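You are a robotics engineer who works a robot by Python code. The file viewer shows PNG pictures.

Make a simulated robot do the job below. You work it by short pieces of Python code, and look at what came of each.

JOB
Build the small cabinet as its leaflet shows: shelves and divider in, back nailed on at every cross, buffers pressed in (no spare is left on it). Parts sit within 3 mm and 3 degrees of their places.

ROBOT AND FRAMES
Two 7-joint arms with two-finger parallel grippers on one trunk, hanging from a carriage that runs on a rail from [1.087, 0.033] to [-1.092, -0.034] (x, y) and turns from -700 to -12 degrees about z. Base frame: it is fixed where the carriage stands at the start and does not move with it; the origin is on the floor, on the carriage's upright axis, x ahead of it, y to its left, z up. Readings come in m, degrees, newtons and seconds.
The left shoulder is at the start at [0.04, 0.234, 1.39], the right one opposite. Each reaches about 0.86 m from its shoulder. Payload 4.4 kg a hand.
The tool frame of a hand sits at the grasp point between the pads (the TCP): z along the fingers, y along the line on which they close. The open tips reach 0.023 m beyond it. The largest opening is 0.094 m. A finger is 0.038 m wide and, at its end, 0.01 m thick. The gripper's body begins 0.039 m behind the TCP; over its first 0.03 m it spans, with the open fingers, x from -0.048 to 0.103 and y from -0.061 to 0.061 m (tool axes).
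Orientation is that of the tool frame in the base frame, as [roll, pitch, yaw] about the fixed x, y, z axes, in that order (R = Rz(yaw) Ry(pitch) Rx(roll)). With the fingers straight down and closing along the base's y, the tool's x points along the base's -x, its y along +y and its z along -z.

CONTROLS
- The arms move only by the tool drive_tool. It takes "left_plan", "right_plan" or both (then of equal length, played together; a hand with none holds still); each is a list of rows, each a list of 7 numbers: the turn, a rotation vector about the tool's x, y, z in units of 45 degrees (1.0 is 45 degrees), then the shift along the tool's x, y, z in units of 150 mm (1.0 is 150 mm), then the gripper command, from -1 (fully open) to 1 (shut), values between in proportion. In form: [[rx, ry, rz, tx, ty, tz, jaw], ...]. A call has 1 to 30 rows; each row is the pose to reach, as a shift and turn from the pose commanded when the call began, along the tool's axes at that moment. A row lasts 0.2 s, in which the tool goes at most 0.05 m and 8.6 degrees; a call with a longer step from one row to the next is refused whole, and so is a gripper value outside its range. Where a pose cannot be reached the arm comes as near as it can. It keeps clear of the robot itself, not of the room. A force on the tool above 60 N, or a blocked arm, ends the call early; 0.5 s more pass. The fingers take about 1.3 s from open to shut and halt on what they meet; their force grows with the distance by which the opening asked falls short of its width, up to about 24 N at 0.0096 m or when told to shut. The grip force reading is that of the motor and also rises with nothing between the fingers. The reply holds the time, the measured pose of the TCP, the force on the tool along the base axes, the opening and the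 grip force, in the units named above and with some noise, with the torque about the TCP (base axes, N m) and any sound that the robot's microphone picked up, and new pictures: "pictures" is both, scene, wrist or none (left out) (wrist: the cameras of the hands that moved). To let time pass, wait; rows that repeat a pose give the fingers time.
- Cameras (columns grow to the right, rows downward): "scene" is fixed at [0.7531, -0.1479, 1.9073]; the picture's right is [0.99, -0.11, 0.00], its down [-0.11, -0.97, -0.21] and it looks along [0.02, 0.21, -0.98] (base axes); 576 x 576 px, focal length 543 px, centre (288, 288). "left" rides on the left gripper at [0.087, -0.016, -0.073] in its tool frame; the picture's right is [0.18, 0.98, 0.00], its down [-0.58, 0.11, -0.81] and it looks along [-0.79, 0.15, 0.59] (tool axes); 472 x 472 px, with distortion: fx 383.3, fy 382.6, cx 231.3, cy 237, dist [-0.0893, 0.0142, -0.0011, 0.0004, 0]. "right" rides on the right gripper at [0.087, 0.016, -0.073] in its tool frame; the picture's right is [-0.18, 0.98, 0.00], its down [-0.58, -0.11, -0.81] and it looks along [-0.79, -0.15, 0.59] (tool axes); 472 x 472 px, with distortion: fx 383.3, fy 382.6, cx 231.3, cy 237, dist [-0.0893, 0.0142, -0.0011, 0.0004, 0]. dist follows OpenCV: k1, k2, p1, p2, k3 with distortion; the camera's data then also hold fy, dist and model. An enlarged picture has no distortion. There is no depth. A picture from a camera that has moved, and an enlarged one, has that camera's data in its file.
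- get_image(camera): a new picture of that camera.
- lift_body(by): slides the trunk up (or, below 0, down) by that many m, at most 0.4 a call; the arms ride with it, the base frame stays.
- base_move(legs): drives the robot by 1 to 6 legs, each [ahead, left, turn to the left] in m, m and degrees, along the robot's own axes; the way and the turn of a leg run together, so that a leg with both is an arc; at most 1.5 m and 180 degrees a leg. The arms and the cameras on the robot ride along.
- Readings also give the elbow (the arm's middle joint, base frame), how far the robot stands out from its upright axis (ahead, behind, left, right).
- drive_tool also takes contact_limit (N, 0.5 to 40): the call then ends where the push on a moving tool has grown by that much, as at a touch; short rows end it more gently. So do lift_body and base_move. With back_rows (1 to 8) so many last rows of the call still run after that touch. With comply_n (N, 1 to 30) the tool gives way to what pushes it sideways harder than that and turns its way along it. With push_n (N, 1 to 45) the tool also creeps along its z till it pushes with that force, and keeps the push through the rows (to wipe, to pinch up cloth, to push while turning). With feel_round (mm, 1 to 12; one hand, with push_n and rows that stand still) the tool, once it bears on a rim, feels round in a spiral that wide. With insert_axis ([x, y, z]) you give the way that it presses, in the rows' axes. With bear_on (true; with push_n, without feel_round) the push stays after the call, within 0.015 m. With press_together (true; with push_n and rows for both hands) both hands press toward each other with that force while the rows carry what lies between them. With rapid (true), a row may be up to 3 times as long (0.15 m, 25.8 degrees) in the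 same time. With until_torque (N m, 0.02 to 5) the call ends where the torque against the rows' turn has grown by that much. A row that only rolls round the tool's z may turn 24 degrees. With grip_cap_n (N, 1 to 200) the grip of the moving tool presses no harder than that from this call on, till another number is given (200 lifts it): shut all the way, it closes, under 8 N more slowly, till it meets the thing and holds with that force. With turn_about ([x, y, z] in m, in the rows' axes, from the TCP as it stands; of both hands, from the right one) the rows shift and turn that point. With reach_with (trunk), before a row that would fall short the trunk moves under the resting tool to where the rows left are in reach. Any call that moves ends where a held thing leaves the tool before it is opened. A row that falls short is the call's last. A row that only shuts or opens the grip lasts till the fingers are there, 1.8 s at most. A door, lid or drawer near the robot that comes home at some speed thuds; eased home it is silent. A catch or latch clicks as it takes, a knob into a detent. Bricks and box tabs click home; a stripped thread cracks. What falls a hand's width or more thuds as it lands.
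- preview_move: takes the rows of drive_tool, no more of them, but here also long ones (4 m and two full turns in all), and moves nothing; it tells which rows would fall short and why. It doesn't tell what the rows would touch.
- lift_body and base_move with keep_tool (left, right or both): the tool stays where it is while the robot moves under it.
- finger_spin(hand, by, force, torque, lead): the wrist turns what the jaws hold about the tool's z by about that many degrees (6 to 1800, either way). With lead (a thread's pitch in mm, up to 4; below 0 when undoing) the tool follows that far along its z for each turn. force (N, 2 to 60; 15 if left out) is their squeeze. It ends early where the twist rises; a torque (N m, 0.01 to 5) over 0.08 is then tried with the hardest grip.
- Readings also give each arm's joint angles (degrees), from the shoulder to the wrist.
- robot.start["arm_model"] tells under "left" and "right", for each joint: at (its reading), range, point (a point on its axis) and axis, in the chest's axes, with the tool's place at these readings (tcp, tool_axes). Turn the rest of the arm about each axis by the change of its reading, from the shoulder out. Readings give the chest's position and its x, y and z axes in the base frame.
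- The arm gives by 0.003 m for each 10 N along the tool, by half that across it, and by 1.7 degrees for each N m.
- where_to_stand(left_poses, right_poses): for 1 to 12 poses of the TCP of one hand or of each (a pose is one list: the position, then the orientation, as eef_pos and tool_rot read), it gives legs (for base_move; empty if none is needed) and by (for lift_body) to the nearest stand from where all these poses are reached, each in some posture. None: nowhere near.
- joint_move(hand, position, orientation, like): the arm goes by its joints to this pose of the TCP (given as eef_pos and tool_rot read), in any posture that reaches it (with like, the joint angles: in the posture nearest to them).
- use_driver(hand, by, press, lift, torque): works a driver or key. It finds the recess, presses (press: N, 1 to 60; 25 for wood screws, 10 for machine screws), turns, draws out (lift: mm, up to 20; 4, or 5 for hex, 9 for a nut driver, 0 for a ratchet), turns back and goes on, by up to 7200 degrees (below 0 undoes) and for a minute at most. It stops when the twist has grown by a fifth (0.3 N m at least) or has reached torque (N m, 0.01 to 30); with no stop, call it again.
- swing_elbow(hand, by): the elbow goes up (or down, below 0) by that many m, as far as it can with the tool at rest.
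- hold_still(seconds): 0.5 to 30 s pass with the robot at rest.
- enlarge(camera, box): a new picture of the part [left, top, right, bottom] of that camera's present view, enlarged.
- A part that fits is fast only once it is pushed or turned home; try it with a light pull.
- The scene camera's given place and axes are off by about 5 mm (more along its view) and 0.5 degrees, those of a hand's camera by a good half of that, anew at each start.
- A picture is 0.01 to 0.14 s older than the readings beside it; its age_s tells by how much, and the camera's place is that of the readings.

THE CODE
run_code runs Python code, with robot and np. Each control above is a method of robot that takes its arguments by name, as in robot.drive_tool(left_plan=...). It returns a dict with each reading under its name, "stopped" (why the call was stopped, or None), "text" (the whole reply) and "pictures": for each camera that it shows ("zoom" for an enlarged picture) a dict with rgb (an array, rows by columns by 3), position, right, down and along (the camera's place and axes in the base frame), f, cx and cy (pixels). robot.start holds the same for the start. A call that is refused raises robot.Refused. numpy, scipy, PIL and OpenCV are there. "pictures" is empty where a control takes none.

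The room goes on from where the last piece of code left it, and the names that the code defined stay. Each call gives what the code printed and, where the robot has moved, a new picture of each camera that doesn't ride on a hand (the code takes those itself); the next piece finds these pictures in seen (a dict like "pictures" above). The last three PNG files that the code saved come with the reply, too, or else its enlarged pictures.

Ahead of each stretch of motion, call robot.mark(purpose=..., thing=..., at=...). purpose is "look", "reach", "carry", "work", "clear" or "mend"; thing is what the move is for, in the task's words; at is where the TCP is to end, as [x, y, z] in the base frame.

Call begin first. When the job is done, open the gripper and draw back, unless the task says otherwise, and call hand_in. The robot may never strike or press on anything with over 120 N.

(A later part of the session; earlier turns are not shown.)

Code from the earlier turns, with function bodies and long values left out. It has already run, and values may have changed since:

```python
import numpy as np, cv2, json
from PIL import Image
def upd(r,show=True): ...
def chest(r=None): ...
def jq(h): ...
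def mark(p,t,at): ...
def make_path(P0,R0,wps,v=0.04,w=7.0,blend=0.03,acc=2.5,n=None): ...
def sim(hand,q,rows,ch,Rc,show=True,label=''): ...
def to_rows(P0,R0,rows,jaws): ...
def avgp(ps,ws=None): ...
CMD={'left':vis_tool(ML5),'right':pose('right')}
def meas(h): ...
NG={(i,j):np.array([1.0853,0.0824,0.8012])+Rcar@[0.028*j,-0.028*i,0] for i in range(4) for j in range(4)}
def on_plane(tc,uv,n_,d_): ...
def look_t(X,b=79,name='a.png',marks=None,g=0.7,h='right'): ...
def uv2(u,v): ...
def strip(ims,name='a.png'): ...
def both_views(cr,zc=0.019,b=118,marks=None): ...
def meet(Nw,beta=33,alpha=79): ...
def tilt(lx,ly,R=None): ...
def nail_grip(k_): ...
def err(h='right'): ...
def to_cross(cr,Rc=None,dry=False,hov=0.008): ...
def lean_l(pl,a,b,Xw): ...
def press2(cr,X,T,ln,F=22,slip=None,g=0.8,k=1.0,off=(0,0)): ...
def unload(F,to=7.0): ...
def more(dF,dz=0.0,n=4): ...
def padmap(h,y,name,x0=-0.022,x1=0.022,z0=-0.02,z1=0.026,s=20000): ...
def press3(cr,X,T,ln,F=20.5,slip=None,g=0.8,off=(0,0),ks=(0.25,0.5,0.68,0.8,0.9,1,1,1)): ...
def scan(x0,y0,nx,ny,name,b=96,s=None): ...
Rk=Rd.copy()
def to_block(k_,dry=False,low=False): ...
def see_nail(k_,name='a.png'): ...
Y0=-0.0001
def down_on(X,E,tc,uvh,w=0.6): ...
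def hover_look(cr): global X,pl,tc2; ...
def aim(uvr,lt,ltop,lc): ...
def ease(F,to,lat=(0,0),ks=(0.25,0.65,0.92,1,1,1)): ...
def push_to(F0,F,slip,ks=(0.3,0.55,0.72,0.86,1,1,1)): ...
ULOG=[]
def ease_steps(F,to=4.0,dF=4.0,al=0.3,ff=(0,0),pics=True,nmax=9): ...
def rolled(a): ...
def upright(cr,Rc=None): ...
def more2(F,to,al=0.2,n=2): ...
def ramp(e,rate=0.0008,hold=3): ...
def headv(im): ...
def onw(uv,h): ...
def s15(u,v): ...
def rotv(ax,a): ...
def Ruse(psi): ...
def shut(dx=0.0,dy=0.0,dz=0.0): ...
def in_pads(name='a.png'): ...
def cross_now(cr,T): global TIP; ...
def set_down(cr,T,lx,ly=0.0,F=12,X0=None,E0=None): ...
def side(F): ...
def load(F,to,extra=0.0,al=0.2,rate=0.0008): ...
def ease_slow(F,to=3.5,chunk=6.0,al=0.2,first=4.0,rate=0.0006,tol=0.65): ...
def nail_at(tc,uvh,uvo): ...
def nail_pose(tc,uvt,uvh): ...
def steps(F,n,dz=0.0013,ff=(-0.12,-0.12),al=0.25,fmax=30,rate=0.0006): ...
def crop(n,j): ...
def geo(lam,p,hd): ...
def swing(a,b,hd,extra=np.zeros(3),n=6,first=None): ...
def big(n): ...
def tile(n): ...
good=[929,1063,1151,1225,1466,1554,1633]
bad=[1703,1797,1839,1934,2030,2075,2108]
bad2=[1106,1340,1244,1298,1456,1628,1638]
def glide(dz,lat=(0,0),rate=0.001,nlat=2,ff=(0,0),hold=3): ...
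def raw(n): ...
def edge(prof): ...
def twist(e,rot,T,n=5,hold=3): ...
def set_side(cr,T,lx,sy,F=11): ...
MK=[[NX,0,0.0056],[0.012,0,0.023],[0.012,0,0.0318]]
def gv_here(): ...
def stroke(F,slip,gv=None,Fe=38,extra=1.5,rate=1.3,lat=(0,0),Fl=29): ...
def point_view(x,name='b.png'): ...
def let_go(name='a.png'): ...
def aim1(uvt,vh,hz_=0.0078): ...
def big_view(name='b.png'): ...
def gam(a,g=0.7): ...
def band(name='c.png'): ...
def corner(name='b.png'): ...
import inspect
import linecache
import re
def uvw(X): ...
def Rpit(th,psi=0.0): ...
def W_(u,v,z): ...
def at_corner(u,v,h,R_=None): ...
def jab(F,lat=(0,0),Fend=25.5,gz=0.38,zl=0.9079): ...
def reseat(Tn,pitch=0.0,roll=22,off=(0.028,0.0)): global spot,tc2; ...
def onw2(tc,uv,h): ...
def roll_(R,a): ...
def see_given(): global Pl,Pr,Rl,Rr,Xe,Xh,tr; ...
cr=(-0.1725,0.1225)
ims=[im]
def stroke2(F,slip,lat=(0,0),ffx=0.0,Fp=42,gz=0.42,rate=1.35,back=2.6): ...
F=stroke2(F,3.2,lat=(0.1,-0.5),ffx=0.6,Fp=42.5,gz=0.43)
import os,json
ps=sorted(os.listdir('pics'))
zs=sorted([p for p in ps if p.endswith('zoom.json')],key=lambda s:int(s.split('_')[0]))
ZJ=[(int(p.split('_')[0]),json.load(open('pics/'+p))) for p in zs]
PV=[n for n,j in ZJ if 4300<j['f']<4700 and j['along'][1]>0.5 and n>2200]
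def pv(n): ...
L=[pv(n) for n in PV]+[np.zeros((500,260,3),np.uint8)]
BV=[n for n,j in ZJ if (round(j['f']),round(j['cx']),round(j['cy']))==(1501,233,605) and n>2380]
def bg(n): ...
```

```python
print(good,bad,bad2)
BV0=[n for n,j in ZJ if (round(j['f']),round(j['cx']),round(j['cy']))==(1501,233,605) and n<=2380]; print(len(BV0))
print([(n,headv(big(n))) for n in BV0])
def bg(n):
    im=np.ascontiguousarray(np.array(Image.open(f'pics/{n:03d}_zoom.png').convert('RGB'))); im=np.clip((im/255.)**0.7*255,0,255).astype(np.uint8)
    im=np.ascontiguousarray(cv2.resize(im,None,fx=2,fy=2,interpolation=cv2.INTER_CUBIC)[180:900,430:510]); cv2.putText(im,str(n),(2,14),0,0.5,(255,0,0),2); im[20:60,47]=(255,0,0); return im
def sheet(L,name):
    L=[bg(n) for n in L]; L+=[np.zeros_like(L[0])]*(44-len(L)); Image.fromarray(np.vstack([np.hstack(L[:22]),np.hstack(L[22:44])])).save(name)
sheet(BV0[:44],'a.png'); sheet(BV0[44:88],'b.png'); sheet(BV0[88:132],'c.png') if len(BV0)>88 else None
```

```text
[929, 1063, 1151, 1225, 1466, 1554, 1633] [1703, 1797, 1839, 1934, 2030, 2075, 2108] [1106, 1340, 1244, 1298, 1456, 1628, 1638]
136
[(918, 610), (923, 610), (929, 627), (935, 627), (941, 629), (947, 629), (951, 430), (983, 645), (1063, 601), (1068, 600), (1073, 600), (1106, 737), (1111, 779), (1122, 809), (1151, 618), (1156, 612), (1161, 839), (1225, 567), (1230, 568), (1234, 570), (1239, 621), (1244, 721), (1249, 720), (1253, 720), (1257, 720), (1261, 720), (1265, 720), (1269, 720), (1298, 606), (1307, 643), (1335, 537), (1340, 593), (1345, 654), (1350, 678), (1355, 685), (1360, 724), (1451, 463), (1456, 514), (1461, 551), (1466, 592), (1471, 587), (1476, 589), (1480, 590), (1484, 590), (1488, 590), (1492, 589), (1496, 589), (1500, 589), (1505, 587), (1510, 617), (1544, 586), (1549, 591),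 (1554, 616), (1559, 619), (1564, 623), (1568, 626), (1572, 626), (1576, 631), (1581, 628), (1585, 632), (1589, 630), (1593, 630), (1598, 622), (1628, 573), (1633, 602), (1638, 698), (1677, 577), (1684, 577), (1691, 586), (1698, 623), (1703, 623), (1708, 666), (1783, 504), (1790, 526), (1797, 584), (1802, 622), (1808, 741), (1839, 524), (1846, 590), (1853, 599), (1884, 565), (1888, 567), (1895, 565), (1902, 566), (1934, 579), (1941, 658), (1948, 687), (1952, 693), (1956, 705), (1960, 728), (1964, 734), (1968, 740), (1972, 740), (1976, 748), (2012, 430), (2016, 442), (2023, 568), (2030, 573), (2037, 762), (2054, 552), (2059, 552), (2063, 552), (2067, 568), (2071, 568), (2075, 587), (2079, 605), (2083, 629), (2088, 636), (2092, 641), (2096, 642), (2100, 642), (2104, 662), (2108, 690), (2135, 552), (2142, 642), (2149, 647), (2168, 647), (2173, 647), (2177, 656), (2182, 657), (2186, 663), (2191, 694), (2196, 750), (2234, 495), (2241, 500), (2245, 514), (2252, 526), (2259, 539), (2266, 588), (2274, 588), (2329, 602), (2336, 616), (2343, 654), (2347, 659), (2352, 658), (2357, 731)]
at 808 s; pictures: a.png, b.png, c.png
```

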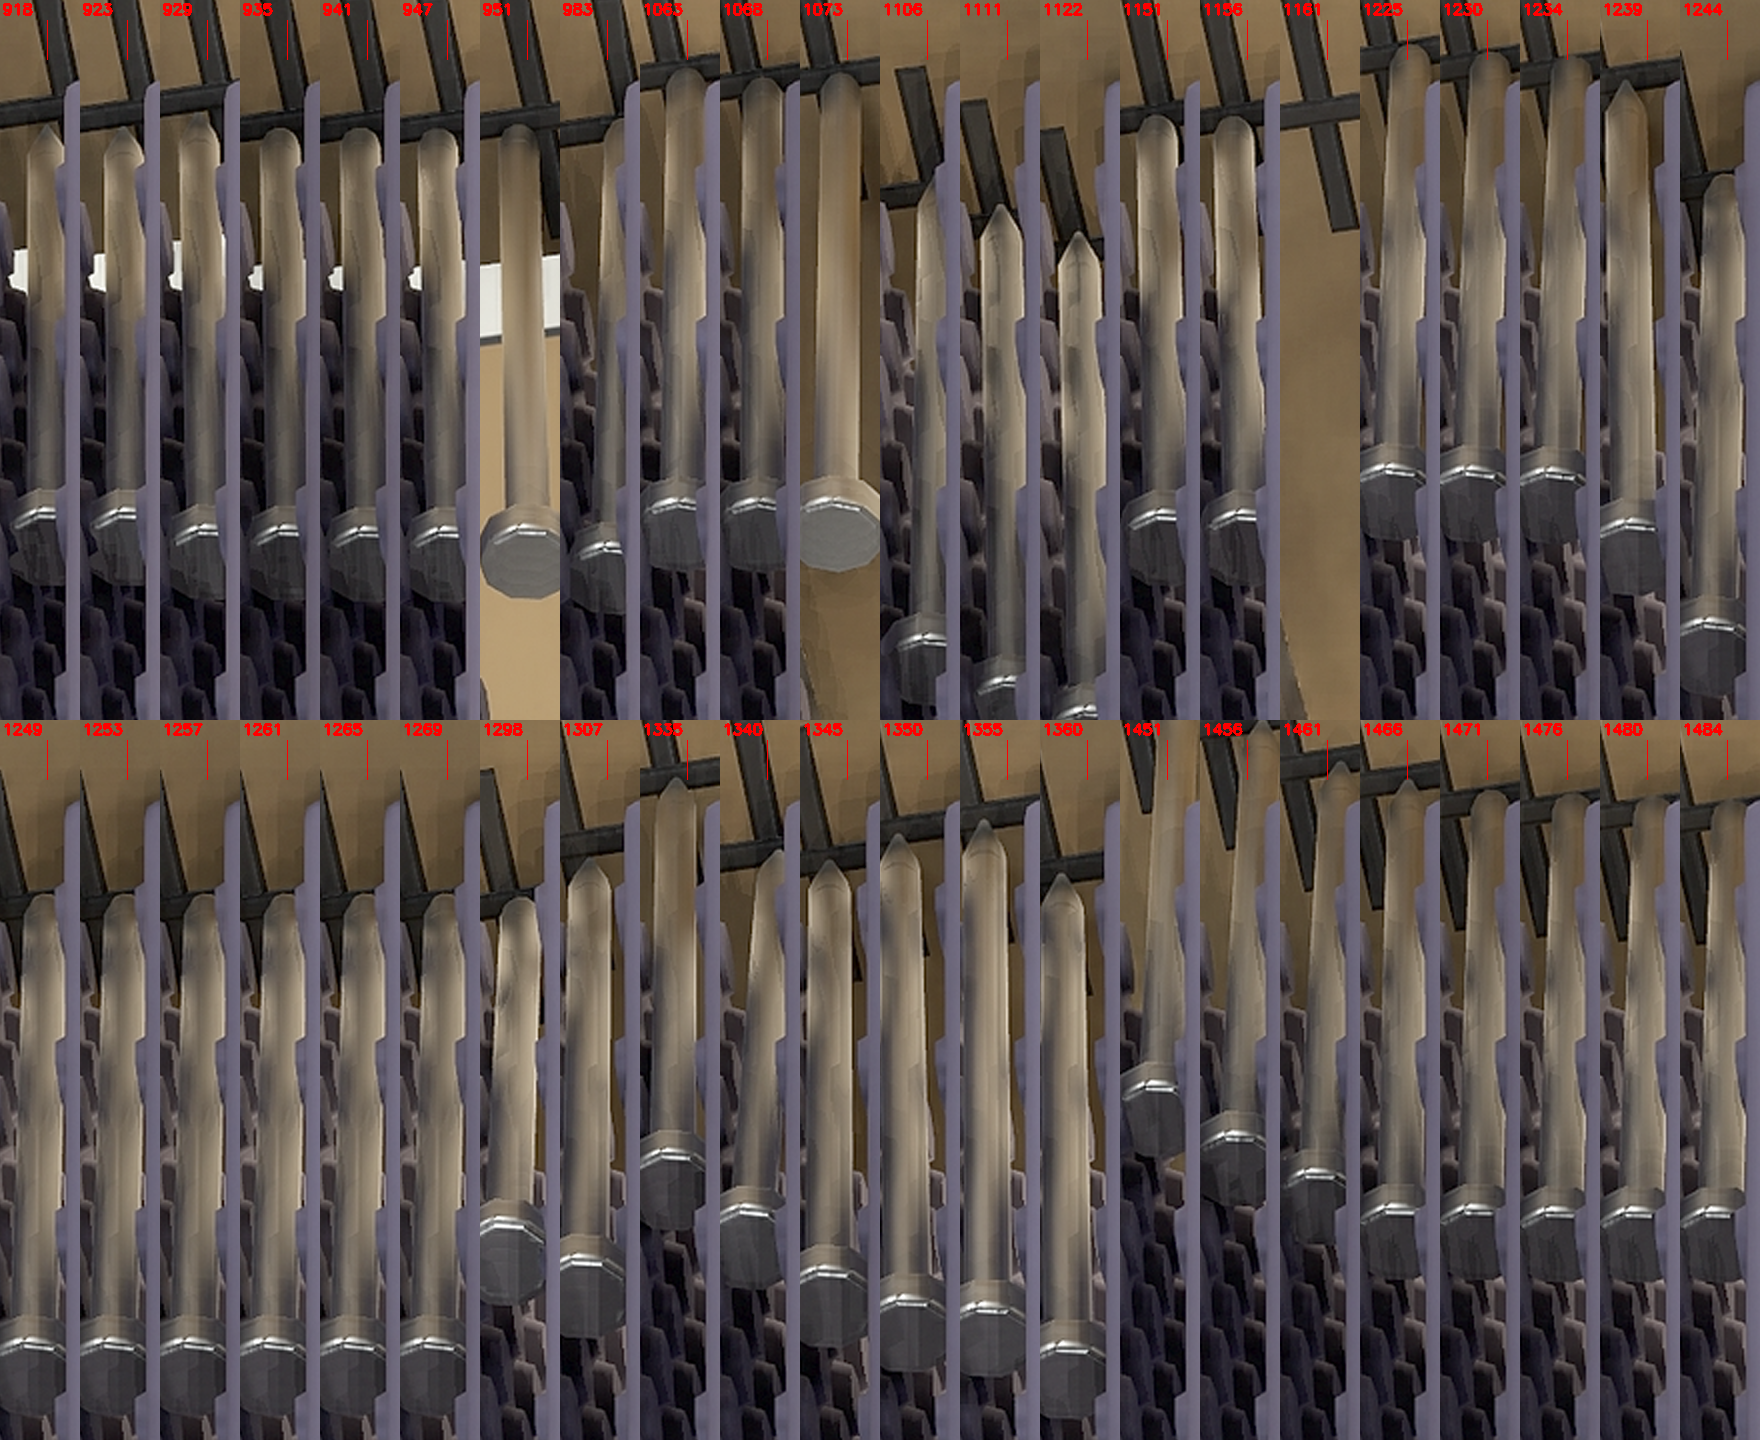

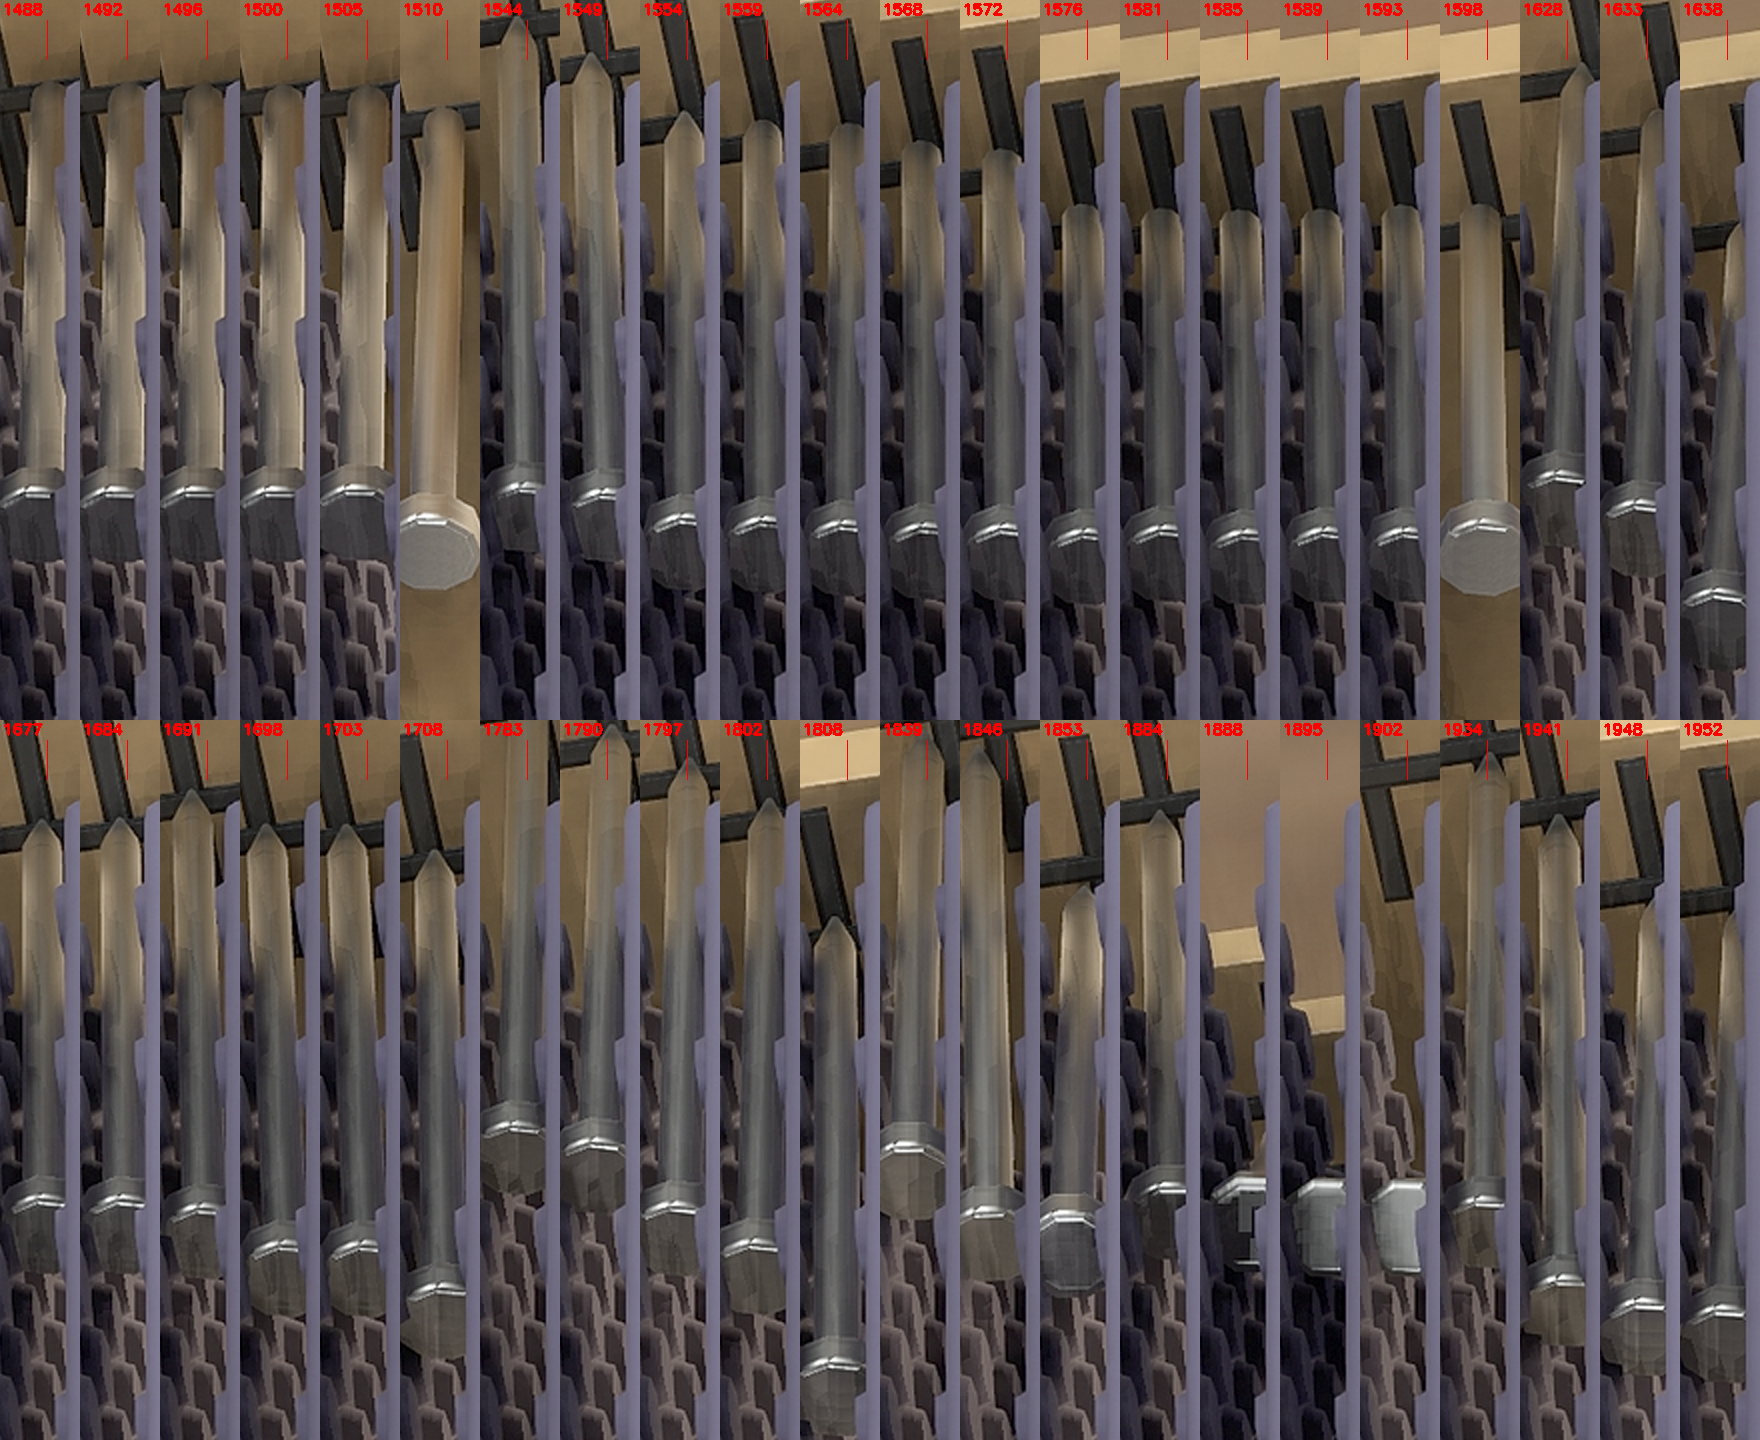

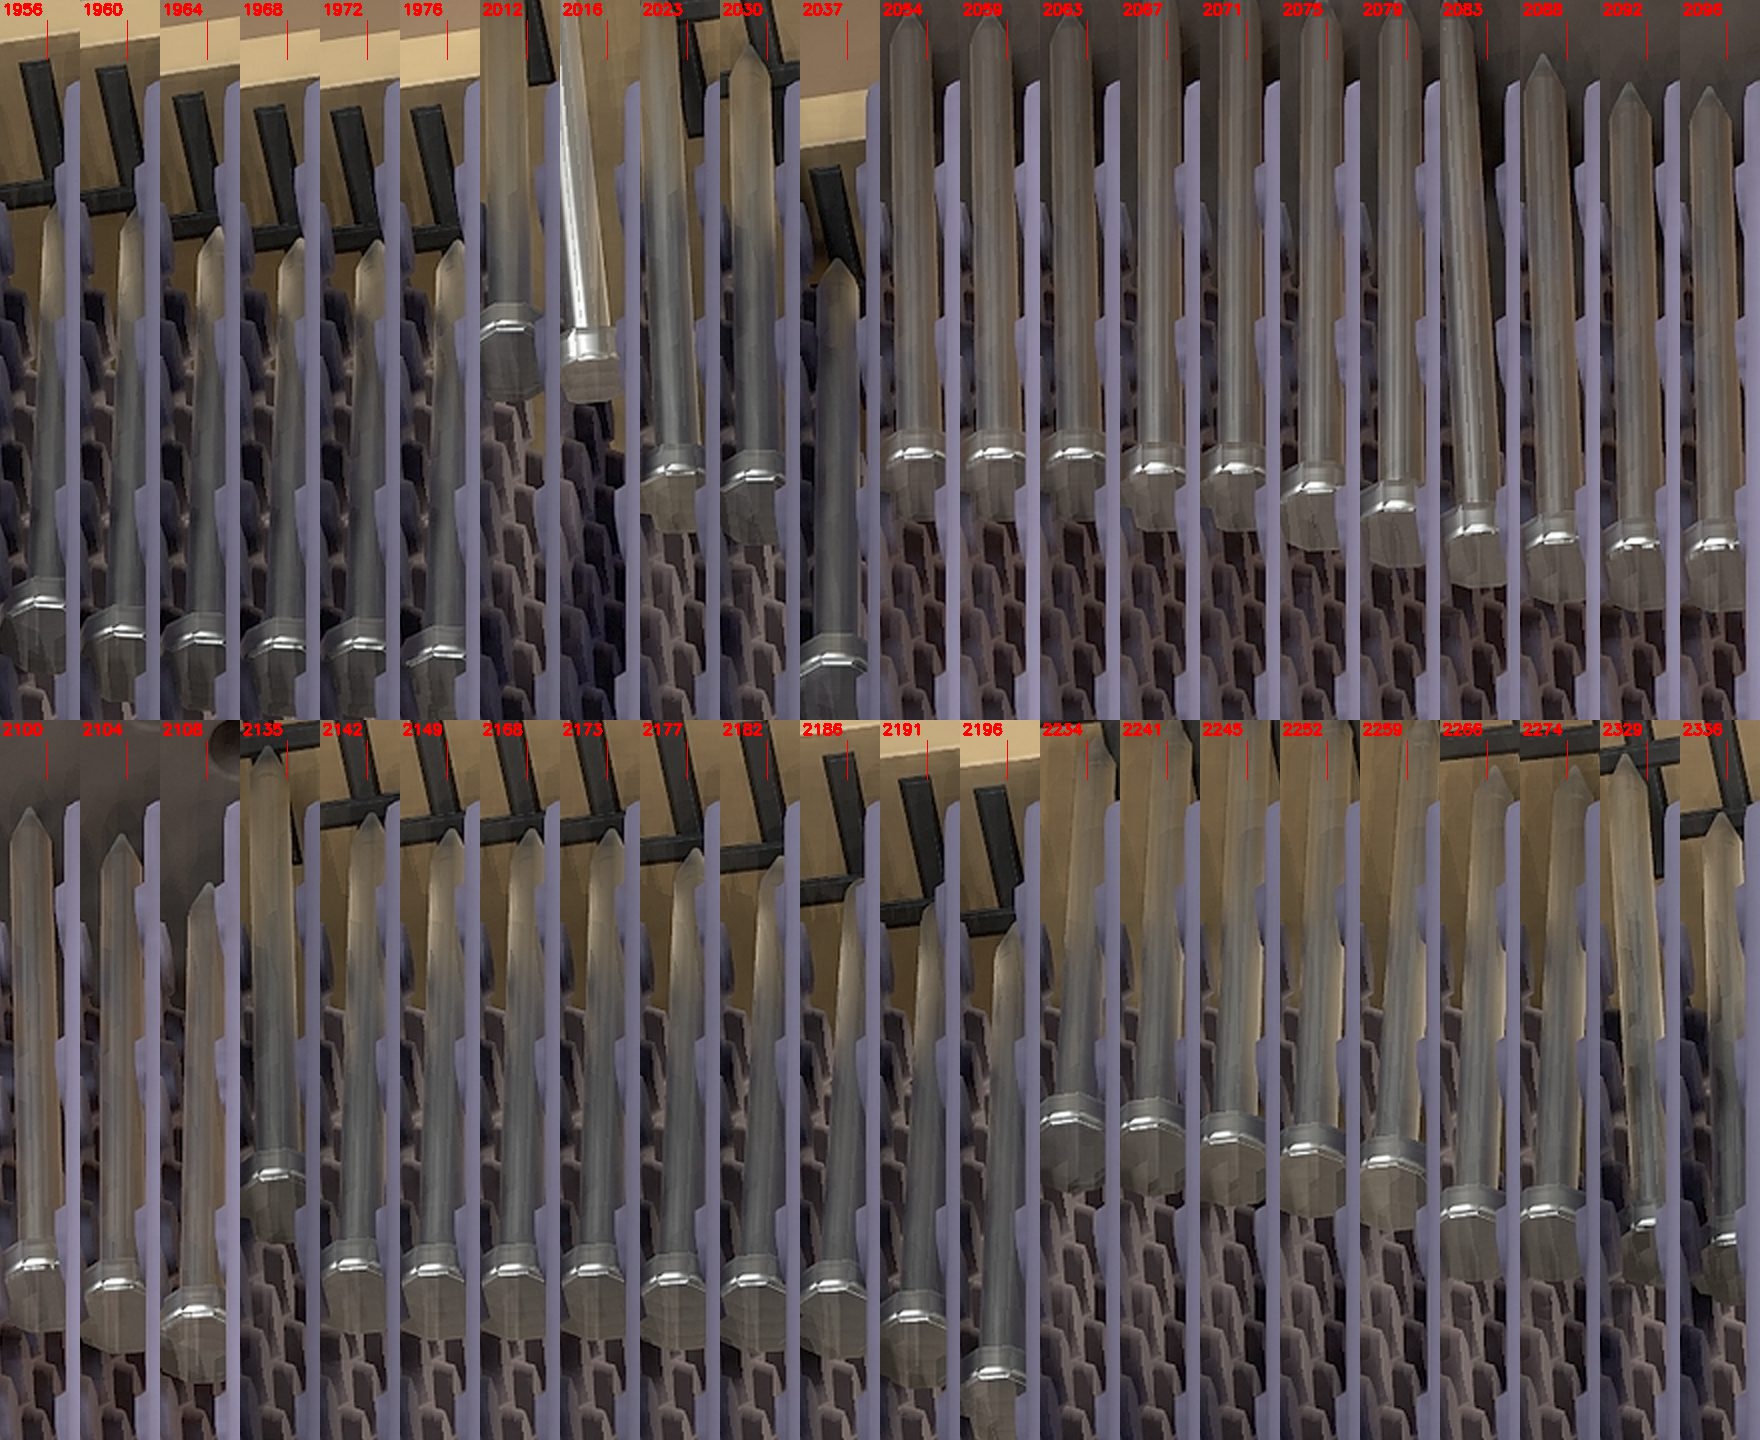

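```python
P,R=CMD['right']; k=(1,2); HOLE=np.r_[NG[k][:2],0.7846]; Tq=np.array([0.0118,-0.0003,0.0238])
Ph_=HOLE+[0,0,0.006]-Rk@Tq; mark('mend','nail',Ph_-[0,0,0.005])
pre=[(P+np.array(x)*0.001,R,0) for x in ((0,-0.5,3.5),(0.1,-1.6,6.3),(0.3,-2.7,7.6),(0.3,-3.0,8.0),(0.3,-2.8,12),(0.3,-2.6,20))]
P1=pre[-1][0]
rows=pre+make_path(P1,R,[(P1+[0.01,-0.01,0.035],R),(np.array([0.9,0.14,0.968]),Rk),(np.array([Ph_[0]-0.015,Ph_[1],0.95]),Rk),(Ph_+[0,0,0.04],Rk),(Ph_+[0,0,0.004],Rk)],0.044,7,0.018,acc=1.5)+[(Ph_+[0,0,0.001],Rk,0),(Ph_,Rk,0)]
sim('right',jq('right'),rows,*chest(),label='sim'); print(len(rows))
assert len(rows)<=30
r=robot.drive_tool(right_plan=to_rows(P,R,rows,[1.0]*len(rows)),pictures='none'); upd(r,False); CMD['right']=rows[-1][:2]
Pa,Ra=avgp(list(meas('right'))); Xo=Ra.T@(HOLE-Pa); print(r['stopped'],r['right_finger_gap'],Xo*1000,(err()*1000).round(1))
tc2=look_t([0.012,0,0.014],118,'a.png',marks=[Xo,Tq,[0.0118,Y0,-0.0024]],g=0.55)
```

```text
sim 25 rows q [ 27.  34. -74.  62.  50. -49. -14.] elb [ 1.07  -0.155  1.204] err 0.0 0.0 margin 19.0 j 2 {'nails': (0.026, 'body')}
25
None 0.0021 [15.3594 -0.8858 32.2265] [-3.6  0.7 -2.4]
at 813 s; pictures: scene, a.png
```

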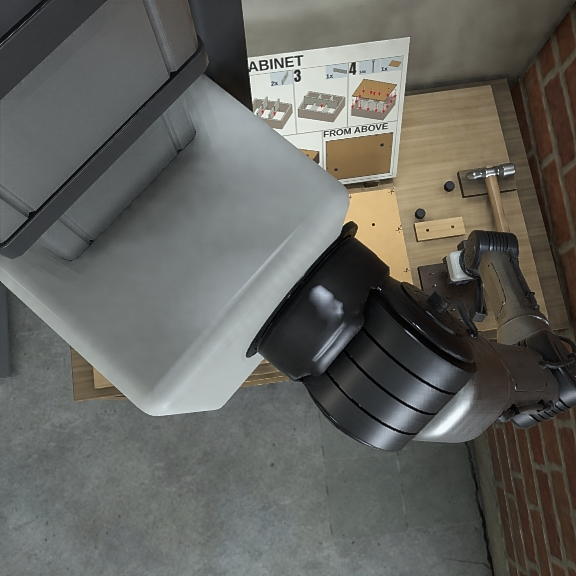

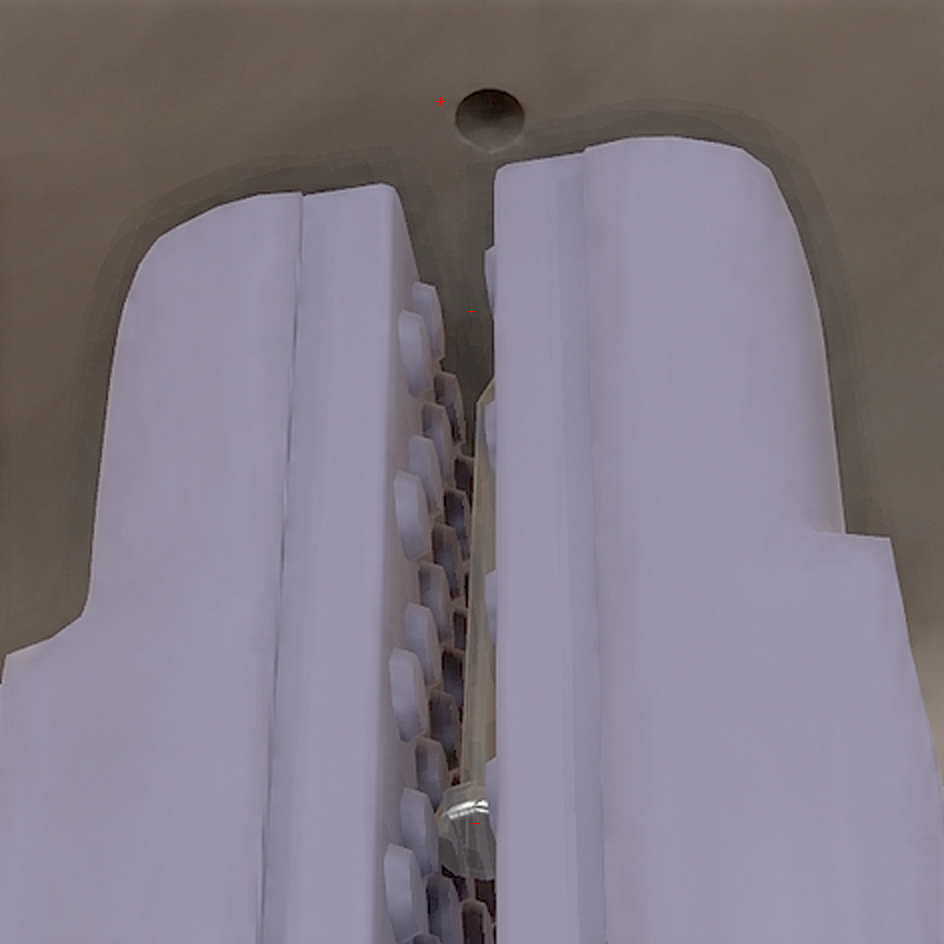

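```python
Xo=on_plane(tc2,uv2(490,120),np.array([0,0,1.]),Xo[2]); Tq=on_plane(tc2,uv2(500,365),np.array([0,0,1.]),0.0236); print(Xo*1000,Tq*1000)
d=Xo-Tq-[0,0,0.0012]; P,R=CMD['right']
rows=[[0,0,0,*(d*k_/0.15),1] for k_ in ([0.6,0.6,0.3],[1,1,0.65],[1,1,0.9],[1,1,1])]
r=robot.drive_tool(right_plan=rows,pictures='none'); upd(r,False); CMD['right']=(P+R@d,R)
Pb,Rb=avgp(list(meas('right'))); Xo2=Rb.T@(Pa+Ra@Xo-Pb); print(r['right_contact_force'],Xo2*1000)
tc2=look_t([0.009,0,0.023],60,'a.png',marks=[Xo2,Tq],g=0.5)
```

```text
[14.1585  0.8937 32.2265] [ 9.2004  0.3891 23.6   ]
[0.0, 0.0, 1.5] [ 9.6508  0.1508 24.6846]
at 814 s; pictures: scene, a.png
```

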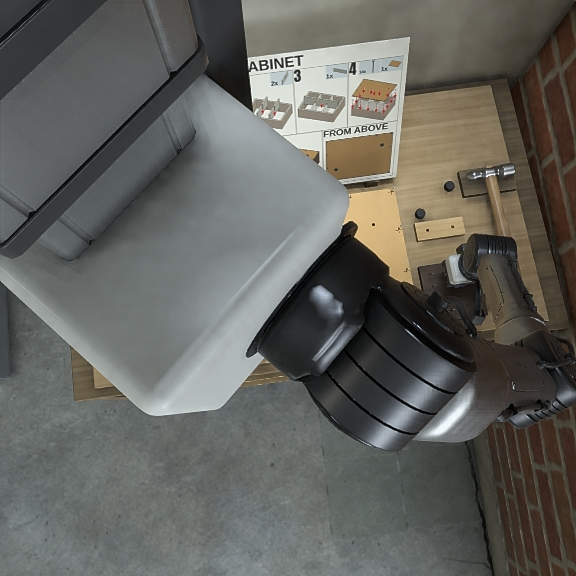

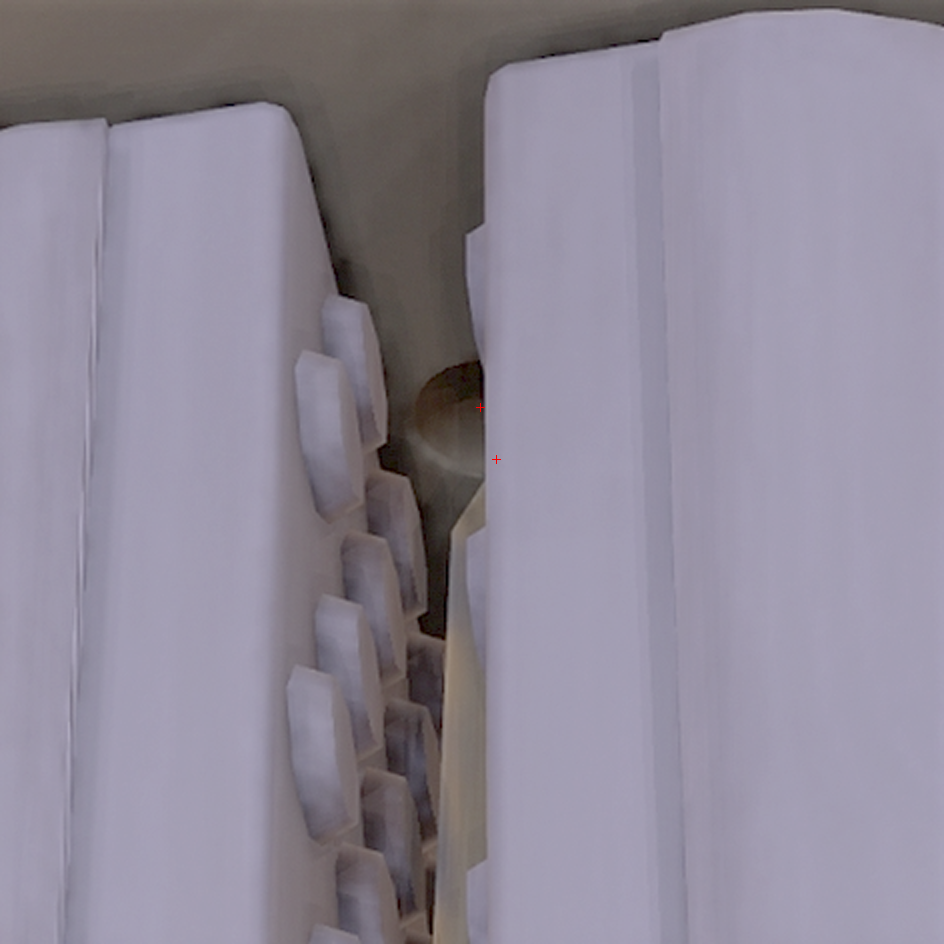

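```python
P,R=CMD['right']; d=np.array([0.0006,-0.0001,0.0018])
r=robot.drive_tool(right_plan=[[0,0,0,*(d*k_/0.15),1] for k_ in ([1,1,0.4],[1,1,1],[1,1,1],[1,1,1])],pictures='none'); upd(r,False); CMD['right']=(P+R@d,R)
Pc,Rc=avgp(list(meas('right'))); print(r['right_mean force'],Rc.T@(Pc-Pb)*1000)
tc2=look_t([0.009,0,0.023],60,'a.png',marks=[Tq],g=0.5)
```

```text
[-1.2, 0.22, 5.87] [0.316  0.1204 0.2459]
at 815 s; pictures: scene, a.png
```

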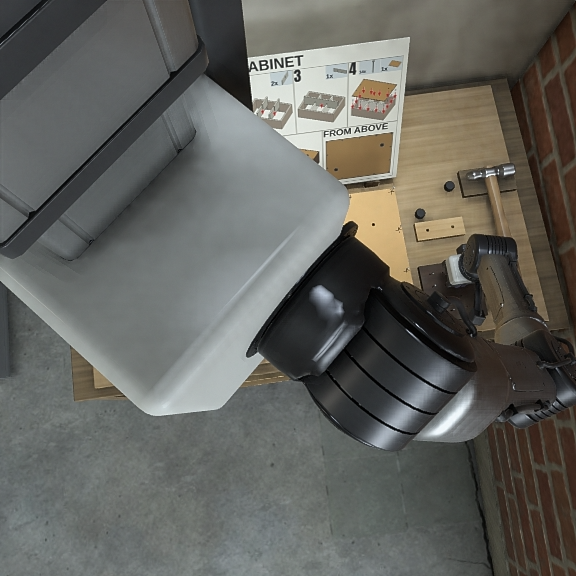

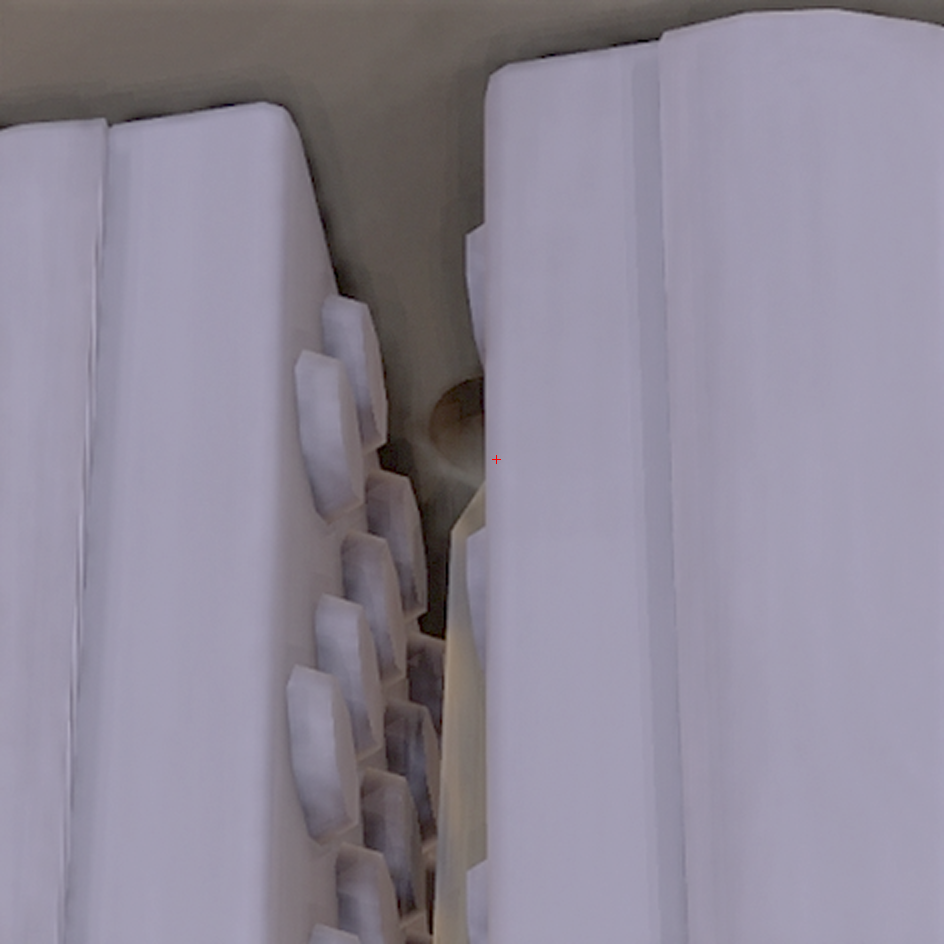

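```python
P,R=CMD['right']; d=np.array([0.0011,0.0002,-0.0016])
r=robot.drive_tool(right_plan=[[0,0,0,*(d*k_/0.15),1] for k_ in ([0.5,1,1.2],[1,1,1.2],[1,1,1])],pictures='none'); upd(r,False); CMD['right']=(P+R@d,R)
Pd,Rd_=avgp(list(meas('right'))); print(r['right_contact_force'],Rc.T@(Pd-Pc)*1000)
tc2=look_t([0.009,0,0.023],60,'a.png',marks=[Tq],g=0.5)
```

```text
[-0.1, 0.9, 0.6] [ 2.8084 -1.4336  0.0986]
at 816 s; pictures: scene, a.png
```

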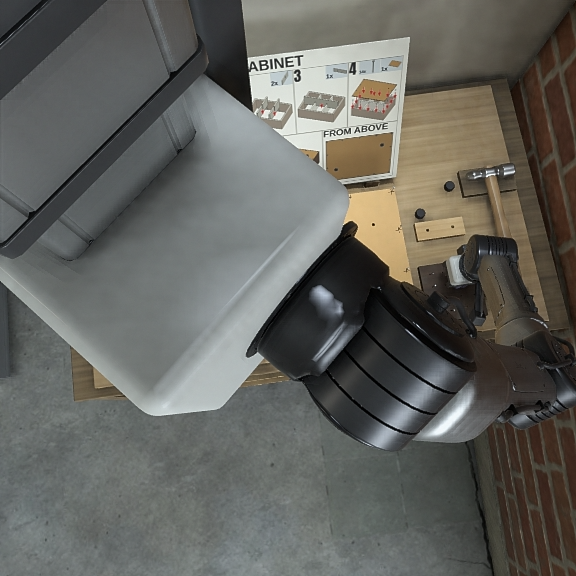

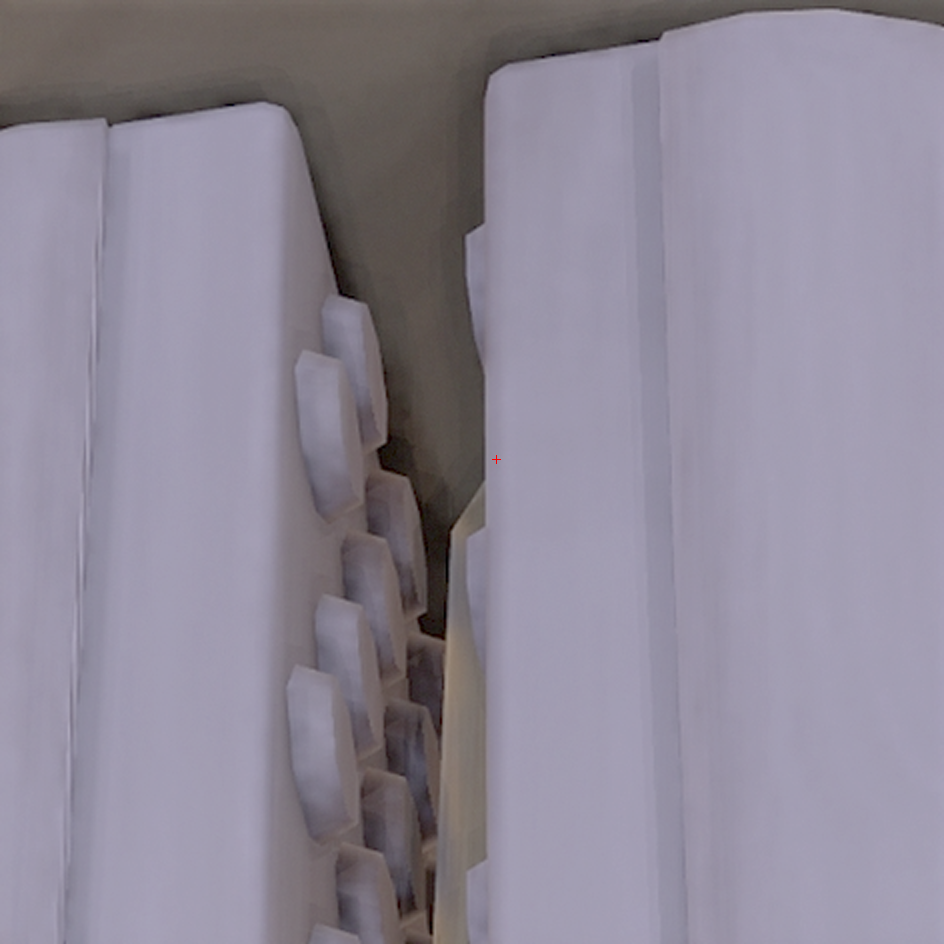

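```python
P,R=CMD['right']
r=robot.drive_tool(right_plan=[[0,0,0,*(np.array(x)*0.001/0.15),1] for x in ((0,0,-4.5),(-0.1,0,-2.5),(-0.1,0,-0.8),(-0.1,0,0.2))],pictures='none'); upd(r,False); CMD['right']=(P+R@[-0.0001,0,0.0002],R)
Pd,Rd_=avgp(list(meas('right'))); print(r['right_contact_force'],Rc.T@(Pd-Pc)*1000)
tc2=look_t([0.009,0,0.023],60,'a.png',marks=[Tq],g=0.5)
```

```text
[0.9, -1.5, 1.4] [ 2.1227 -1.4053 -0.0079]
at 817 s; pictures: scene, a.png
```

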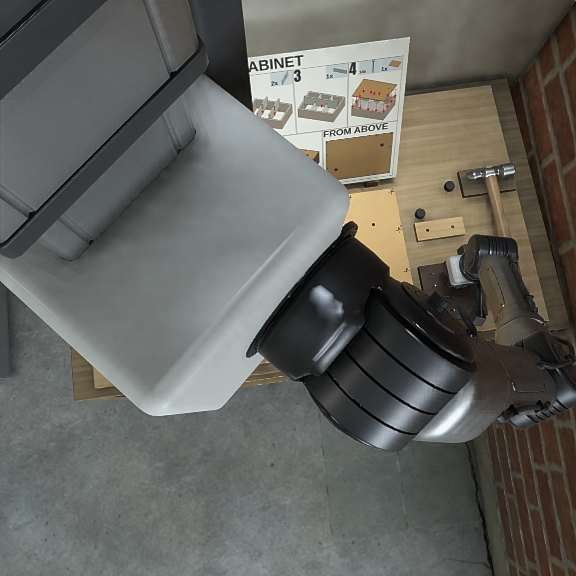

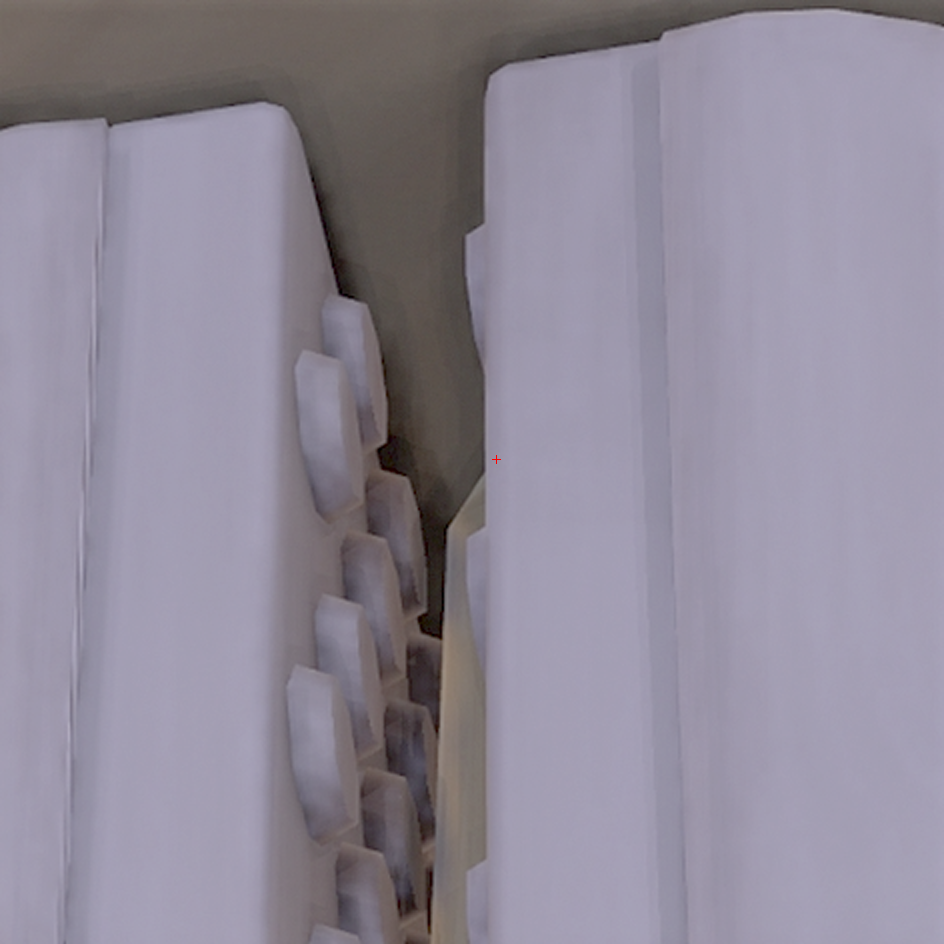

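```python
P,R=CMD['right']
r=robot.drive_tool(right_plan=[[0,0,0,*(np.array(x)*0.001/0.15),1] for x in ((-0.5,0.8,-1.8),(-0.8,1.5,-1.8),(-0.8,1.5,-0.6))],pictures='none'); upd(r,False); CMD['right']=(P+R@[-0.0008,0.0015,-0.0006],R)
Pd,Rd_=avgp(list(meas('right'))); print(r['right_contact_force'],Rc.T@(Pd-Pc)*1000)
tc2=look_t([0.009,0,0.023],60,'a.png',marks=[Tq],g=0.5)
```

```text
[0.1, 0.2, -0.7] [ 1.1632  1.2089 -0.8203]
at 818 s; pictures: scene, a.png
```

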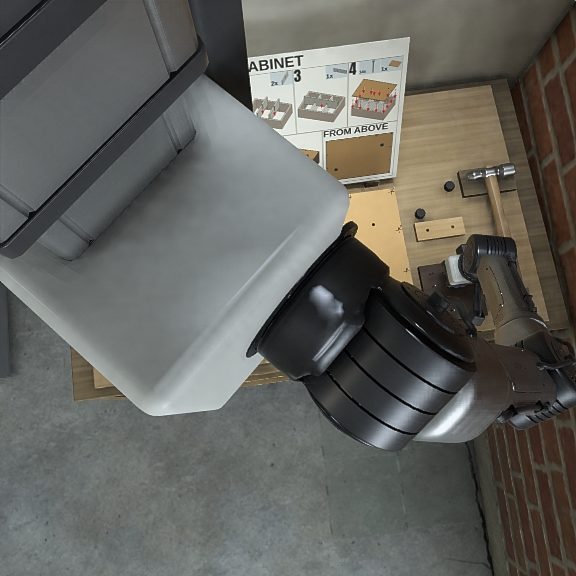

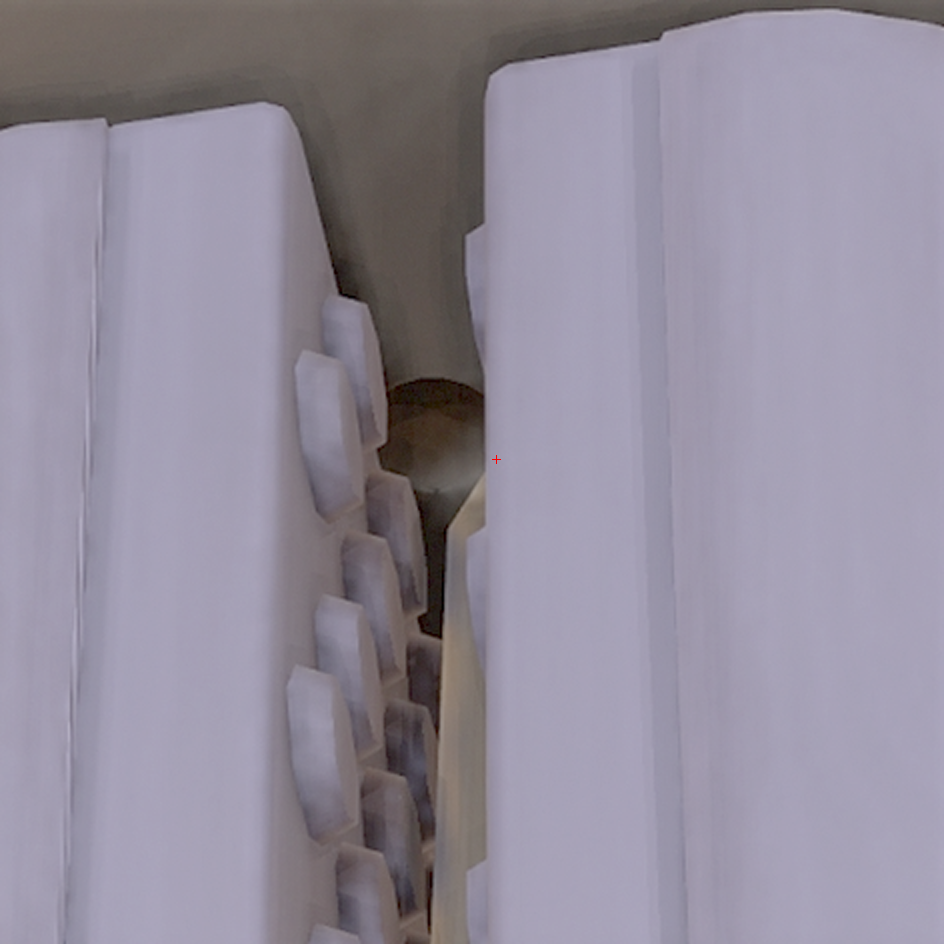

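```python
P,R=CMD['right']
r=robot.drive_tool(right_plan=[[0,0,0,*(np.array(x)*0.001/0.15),1] for x in ((0.0,-0.6,0.2),(0.0,-0.6,0.7))],pictures='none'); upd(r,False); CMD['right']=(P+R@[0,-0.0006,0.0007],R)
Pd,Rd_=avgp(list(meas('right'))); print(r['right_contact_force'],Rc.T@(Pd-Pc)*1000)
tc2=look_t([0.009,0,0.023],60,'a.png',marks=[Tq],g=0.5)
```

```text
[-0.1, -0.6, 1.4] [ 1.3909 -0.377  -0.0557]
at 818 s; pictures: scene, a.png
```

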